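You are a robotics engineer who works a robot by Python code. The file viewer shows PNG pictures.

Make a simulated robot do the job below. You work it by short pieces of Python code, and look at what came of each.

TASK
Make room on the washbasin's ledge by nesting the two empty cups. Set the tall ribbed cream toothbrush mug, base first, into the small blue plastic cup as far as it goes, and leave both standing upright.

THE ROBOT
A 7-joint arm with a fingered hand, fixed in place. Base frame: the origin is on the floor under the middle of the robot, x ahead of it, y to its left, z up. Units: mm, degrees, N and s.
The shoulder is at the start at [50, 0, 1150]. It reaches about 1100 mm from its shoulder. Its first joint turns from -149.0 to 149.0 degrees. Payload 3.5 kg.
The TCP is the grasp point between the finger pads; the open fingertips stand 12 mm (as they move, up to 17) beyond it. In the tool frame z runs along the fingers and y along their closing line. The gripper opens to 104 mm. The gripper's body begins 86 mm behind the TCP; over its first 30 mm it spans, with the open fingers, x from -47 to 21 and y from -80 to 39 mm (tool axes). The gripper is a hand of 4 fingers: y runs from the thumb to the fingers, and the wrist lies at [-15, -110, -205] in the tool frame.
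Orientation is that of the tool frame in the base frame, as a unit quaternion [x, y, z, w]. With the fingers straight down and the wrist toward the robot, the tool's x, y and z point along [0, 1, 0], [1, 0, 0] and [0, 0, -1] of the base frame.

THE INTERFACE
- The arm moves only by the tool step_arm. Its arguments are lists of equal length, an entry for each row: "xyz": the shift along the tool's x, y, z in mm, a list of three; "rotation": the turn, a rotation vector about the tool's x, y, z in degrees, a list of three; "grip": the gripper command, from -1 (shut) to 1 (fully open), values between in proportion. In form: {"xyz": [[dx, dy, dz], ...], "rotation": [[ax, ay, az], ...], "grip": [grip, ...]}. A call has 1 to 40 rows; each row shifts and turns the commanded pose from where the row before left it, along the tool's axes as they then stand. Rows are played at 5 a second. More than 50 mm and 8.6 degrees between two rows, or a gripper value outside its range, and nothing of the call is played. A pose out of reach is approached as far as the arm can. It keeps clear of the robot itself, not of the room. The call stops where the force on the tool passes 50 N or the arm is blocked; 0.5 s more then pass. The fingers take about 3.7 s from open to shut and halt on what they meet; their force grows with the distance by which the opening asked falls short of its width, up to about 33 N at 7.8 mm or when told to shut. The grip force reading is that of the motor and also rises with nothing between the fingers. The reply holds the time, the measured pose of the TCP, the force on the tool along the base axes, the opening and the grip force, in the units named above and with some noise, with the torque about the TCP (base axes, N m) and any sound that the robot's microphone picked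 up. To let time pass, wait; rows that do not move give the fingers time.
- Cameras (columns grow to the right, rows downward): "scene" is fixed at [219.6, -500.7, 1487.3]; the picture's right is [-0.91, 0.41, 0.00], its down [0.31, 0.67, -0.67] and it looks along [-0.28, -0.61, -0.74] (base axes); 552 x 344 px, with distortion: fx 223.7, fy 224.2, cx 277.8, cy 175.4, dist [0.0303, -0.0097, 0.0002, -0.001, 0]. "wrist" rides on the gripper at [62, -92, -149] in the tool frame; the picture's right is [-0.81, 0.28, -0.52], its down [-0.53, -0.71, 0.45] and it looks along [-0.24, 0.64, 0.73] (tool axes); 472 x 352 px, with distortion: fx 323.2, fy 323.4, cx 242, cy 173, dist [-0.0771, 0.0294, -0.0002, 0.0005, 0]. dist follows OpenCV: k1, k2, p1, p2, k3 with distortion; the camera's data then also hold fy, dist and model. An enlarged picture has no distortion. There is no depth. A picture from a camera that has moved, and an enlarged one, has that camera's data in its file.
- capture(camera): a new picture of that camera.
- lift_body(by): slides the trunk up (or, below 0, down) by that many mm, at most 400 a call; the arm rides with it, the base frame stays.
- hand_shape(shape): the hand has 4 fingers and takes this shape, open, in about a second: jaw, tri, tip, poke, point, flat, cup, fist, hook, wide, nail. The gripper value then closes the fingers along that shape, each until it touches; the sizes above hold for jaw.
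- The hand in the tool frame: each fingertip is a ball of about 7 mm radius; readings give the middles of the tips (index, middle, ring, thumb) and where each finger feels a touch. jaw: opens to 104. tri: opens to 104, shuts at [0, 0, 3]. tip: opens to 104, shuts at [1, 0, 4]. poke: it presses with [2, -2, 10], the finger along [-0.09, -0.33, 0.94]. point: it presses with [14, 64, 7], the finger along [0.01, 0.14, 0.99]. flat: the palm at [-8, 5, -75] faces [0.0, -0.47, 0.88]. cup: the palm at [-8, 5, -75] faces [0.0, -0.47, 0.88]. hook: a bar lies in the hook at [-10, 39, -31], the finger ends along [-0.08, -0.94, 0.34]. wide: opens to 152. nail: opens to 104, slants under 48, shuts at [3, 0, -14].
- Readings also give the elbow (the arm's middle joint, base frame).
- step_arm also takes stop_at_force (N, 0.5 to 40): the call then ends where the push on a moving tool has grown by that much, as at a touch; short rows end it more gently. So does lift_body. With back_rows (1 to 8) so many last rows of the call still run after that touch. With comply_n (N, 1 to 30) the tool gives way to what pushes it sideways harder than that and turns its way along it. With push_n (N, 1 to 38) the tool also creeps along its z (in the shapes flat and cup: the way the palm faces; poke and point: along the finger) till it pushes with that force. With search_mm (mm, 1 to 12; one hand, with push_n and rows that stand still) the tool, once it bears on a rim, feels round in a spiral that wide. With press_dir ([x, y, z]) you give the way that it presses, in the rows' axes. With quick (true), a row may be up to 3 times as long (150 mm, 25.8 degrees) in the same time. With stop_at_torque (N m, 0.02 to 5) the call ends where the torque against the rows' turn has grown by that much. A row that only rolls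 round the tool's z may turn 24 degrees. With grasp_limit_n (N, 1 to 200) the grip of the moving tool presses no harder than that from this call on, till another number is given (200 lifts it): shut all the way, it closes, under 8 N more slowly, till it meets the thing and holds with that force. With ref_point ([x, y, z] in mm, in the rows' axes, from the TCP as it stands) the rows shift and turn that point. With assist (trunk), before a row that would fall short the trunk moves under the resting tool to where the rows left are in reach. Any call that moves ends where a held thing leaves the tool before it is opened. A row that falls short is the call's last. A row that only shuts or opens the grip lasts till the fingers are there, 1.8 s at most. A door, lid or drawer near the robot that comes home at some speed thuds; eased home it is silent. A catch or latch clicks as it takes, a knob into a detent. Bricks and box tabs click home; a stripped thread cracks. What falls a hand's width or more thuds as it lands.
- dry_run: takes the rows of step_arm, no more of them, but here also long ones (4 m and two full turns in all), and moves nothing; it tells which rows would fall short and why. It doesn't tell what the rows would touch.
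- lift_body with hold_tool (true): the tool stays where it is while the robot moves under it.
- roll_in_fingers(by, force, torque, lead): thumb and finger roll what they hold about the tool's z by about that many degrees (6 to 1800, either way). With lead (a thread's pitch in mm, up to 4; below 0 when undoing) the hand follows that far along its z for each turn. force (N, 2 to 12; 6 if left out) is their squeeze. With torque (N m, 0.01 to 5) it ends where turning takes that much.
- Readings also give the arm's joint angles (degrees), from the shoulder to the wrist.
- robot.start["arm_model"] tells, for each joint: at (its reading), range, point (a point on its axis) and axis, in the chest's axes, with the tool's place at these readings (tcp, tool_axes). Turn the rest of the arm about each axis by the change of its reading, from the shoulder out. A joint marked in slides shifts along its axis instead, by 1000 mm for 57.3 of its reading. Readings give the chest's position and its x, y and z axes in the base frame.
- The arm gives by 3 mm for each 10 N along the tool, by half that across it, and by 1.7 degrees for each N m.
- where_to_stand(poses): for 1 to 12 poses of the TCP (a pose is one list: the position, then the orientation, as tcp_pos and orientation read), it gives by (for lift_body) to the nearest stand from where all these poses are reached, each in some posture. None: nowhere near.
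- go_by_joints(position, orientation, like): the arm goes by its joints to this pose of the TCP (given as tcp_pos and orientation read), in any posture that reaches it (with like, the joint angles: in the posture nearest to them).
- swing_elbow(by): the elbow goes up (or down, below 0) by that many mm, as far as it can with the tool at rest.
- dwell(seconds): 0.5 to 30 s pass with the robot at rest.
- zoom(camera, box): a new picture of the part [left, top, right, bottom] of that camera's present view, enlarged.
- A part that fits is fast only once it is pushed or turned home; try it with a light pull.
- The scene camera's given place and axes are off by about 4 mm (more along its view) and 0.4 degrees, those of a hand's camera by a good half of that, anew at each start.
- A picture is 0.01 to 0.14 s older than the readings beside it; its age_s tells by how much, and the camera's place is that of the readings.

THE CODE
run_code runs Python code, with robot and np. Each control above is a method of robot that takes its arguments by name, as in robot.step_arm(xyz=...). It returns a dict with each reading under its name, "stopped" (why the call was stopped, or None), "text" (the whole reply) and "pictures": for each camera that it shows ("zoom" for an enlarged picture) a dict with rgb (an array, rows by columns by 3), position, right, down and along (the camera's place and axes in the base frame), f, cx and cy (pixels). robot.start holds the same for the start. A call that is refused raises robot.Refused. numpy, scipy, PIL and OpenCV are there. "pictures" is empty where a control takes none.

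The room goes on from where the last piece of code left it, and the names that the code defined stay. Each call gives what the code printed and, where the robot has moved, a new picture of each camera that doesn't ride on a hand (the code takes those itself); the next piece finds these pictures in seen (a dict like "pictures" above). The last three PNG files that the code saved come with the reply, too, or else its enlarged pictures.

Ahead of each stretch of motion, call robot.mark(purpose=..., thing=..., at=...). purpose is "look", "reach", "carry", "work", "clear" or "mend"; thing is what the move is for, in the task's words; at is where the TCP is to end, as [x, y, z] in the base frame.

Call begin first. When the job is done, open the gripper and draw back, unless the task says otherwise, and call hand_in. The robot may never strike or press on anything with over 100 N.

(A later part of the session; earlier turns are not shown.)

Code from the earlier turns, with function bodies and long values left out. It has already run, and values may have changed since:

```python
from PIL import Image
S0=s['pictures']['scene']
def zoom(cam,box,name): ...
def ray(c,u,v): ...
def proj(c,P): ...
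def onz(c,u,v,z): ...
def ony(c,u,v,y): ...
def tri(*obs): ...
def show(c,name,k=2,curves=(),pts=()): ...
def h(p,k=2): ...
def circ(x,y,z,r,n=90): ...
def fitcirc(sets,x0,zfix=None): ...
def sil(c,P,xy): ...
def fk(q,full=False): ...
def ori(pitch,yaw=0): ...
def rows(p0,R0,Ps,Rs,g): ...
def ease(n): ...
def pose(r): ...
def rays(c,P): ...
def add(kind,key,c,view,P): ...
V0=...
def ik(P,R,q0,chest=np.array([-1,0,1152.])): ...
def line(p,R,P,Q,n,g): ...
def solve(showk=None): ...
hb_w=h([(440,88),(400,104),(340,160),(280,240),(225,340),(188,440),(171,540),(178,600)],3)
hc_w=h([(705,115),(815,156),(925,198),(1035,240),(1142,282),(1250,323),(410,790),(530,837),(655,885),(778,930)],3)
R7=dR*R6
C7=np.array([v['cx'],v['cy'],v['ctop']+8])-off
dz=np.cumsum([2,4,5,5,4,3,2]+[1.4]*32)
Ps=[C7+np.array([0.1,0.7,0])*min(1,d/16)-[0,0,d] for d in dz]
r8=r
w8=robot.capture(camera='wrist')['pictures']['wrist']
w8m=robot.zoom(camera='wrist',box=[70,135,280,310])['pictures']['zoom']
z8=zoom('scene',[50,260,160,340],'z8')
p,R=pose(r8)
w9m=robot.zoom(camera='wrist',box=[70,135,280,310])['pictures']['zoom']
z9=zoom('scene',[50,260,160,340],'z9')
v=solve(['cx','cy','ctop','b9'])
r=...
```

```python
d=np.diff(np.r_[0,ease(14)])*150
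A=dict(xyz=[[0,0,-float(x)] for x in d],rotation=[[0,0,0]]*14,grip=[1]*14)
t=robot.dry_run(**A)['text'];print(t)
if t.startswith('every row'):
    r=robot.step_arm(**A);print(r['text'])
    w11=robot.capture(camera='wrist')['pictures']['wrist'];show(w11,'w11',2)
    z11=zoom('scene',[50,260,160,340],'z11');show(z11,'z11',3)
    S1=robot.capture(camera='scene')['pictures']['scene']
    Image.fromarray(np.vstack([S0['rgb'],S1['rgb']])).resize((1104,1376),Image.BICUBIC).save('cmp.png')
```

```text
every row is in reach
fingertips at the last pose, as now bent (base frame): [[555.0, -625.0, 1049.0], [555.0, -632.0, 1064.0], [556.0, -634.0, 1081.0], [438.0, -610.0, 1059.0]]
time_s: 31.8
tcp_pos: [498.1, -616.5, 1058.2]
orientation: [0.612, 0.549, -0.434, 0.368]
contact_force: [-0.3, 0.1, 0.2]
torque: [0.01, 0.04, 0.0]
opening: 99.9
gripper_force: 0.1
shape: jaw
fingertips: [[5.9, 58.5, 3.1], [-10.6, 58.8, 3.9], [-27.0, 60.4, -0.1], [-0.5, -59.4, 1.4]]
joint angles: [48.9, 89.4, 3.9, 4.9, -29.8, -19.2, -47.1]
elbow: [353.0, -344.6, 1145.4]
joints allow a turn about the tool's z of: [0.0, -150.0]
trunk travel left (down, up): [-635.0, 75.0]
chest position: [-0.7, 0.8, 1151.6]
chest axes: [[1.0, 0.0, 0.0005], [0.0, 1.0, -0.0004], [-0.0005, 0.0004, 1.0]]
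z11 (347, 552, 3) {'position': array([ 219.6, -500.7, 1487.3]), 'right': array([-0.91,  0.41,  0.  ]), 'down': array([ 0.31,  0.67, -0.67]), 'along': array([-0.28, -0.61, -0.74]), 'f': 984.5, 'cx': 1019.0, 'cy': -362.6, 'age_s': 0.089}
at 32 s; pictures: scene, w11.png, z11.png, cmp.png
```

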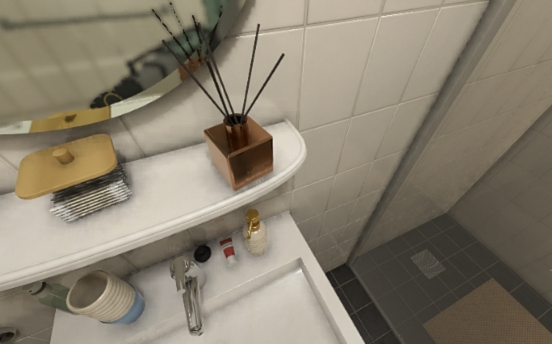

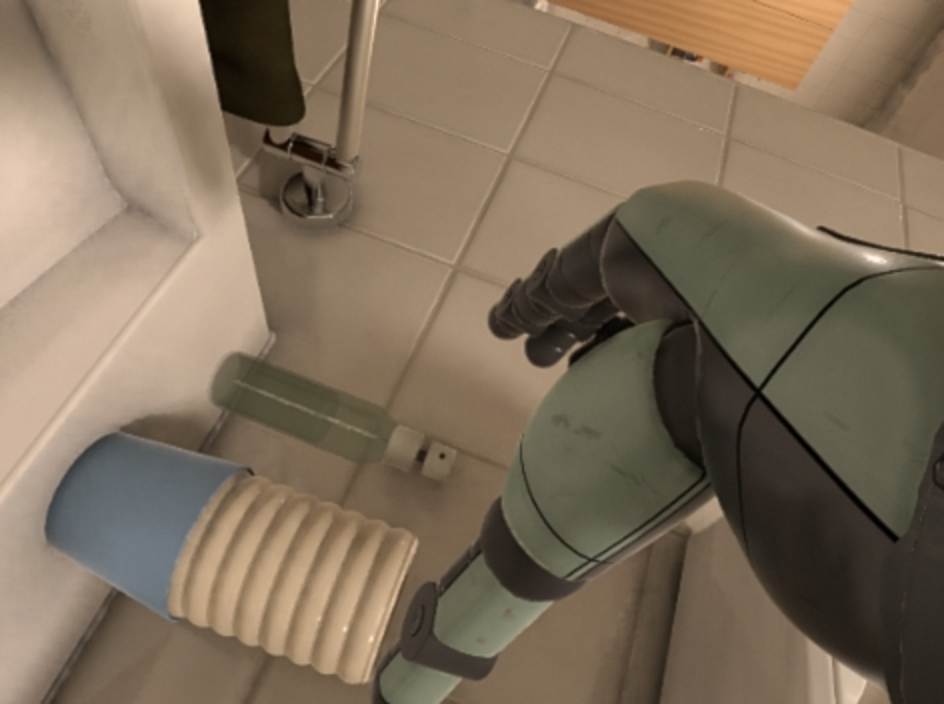

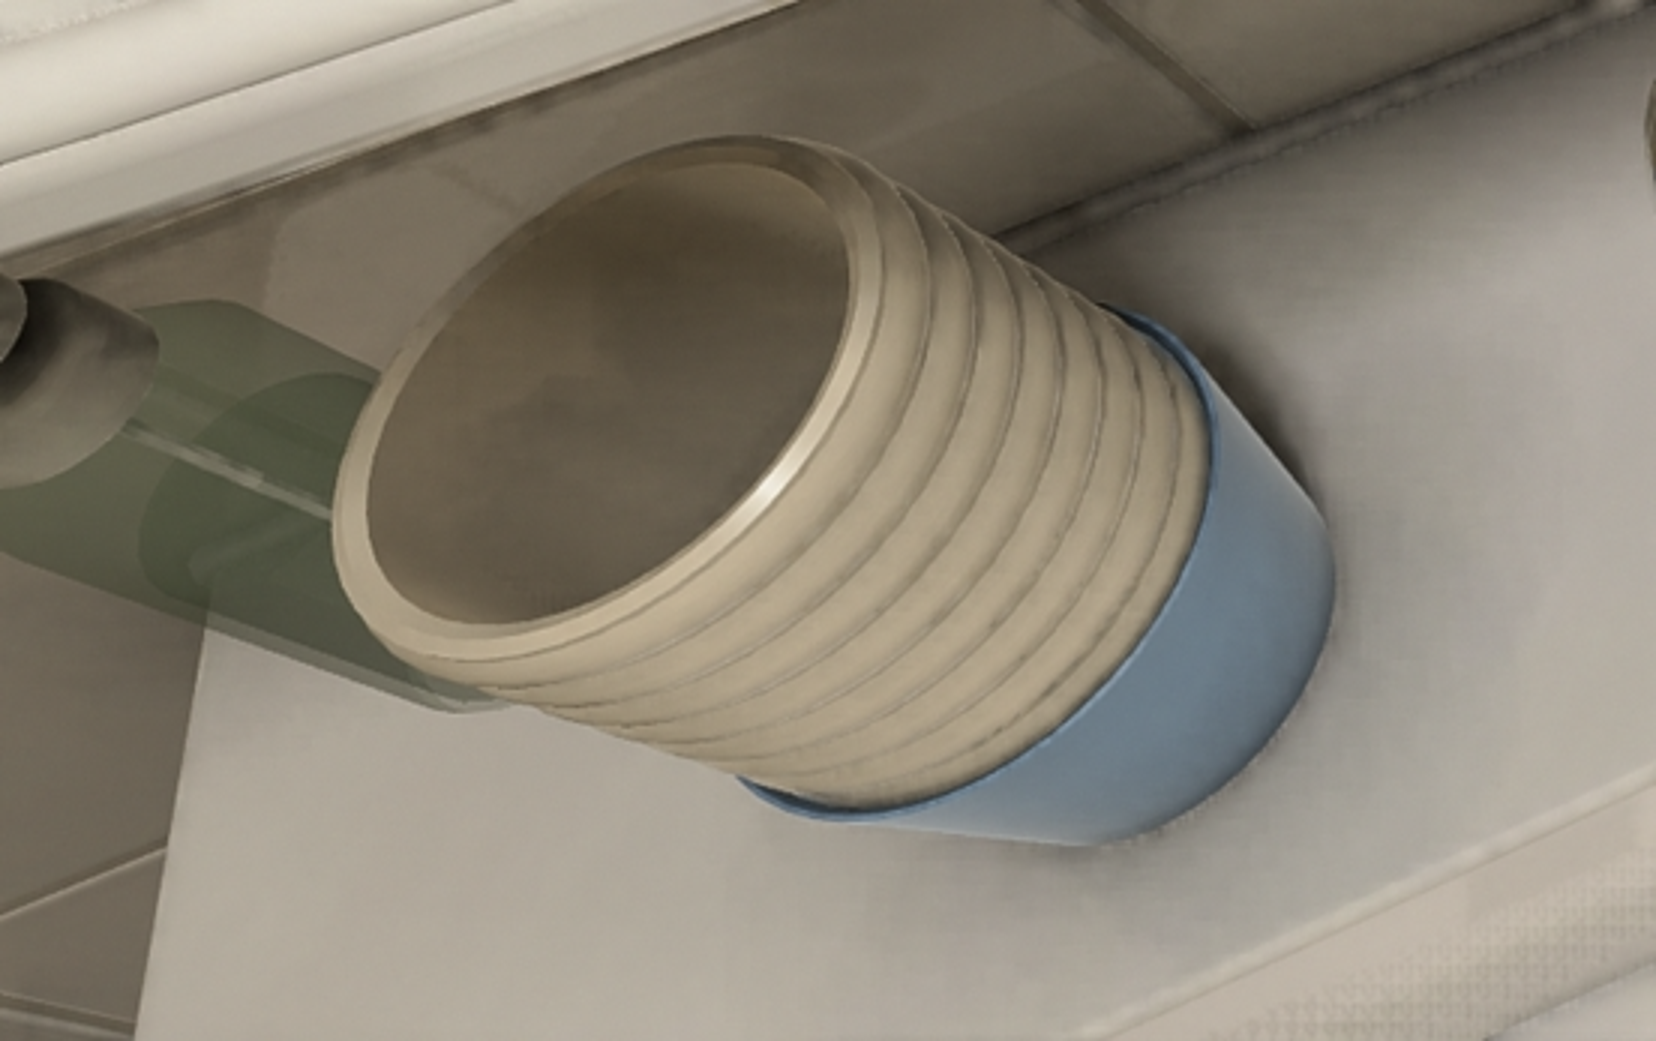

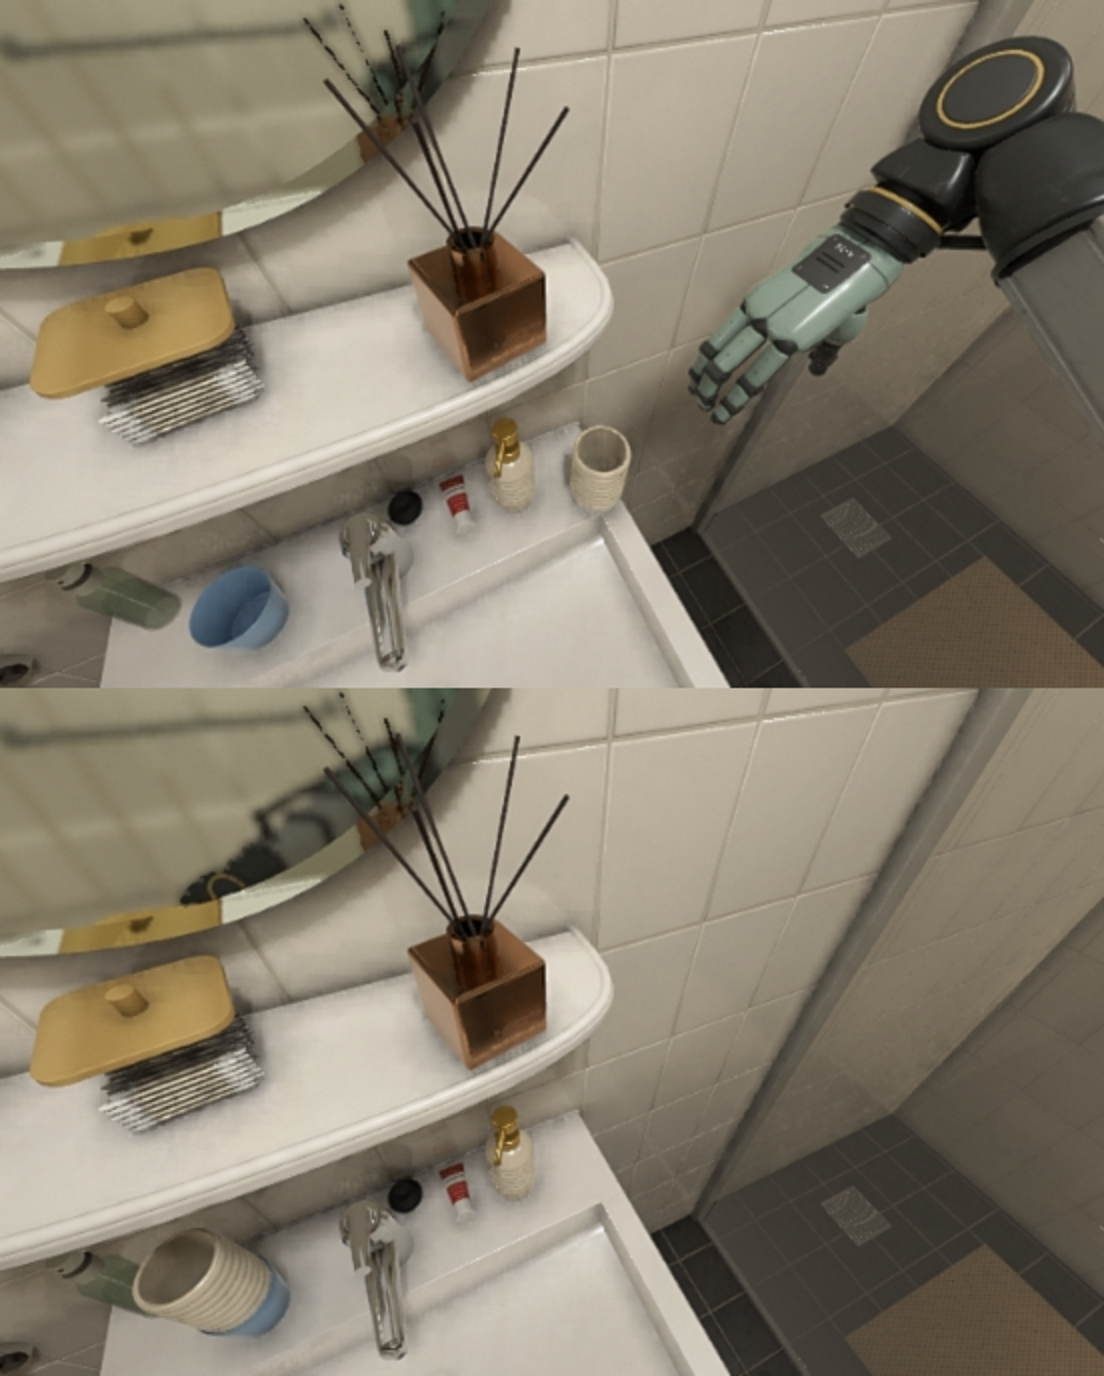

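Request:
hand_in()

```text
Handed in.
```

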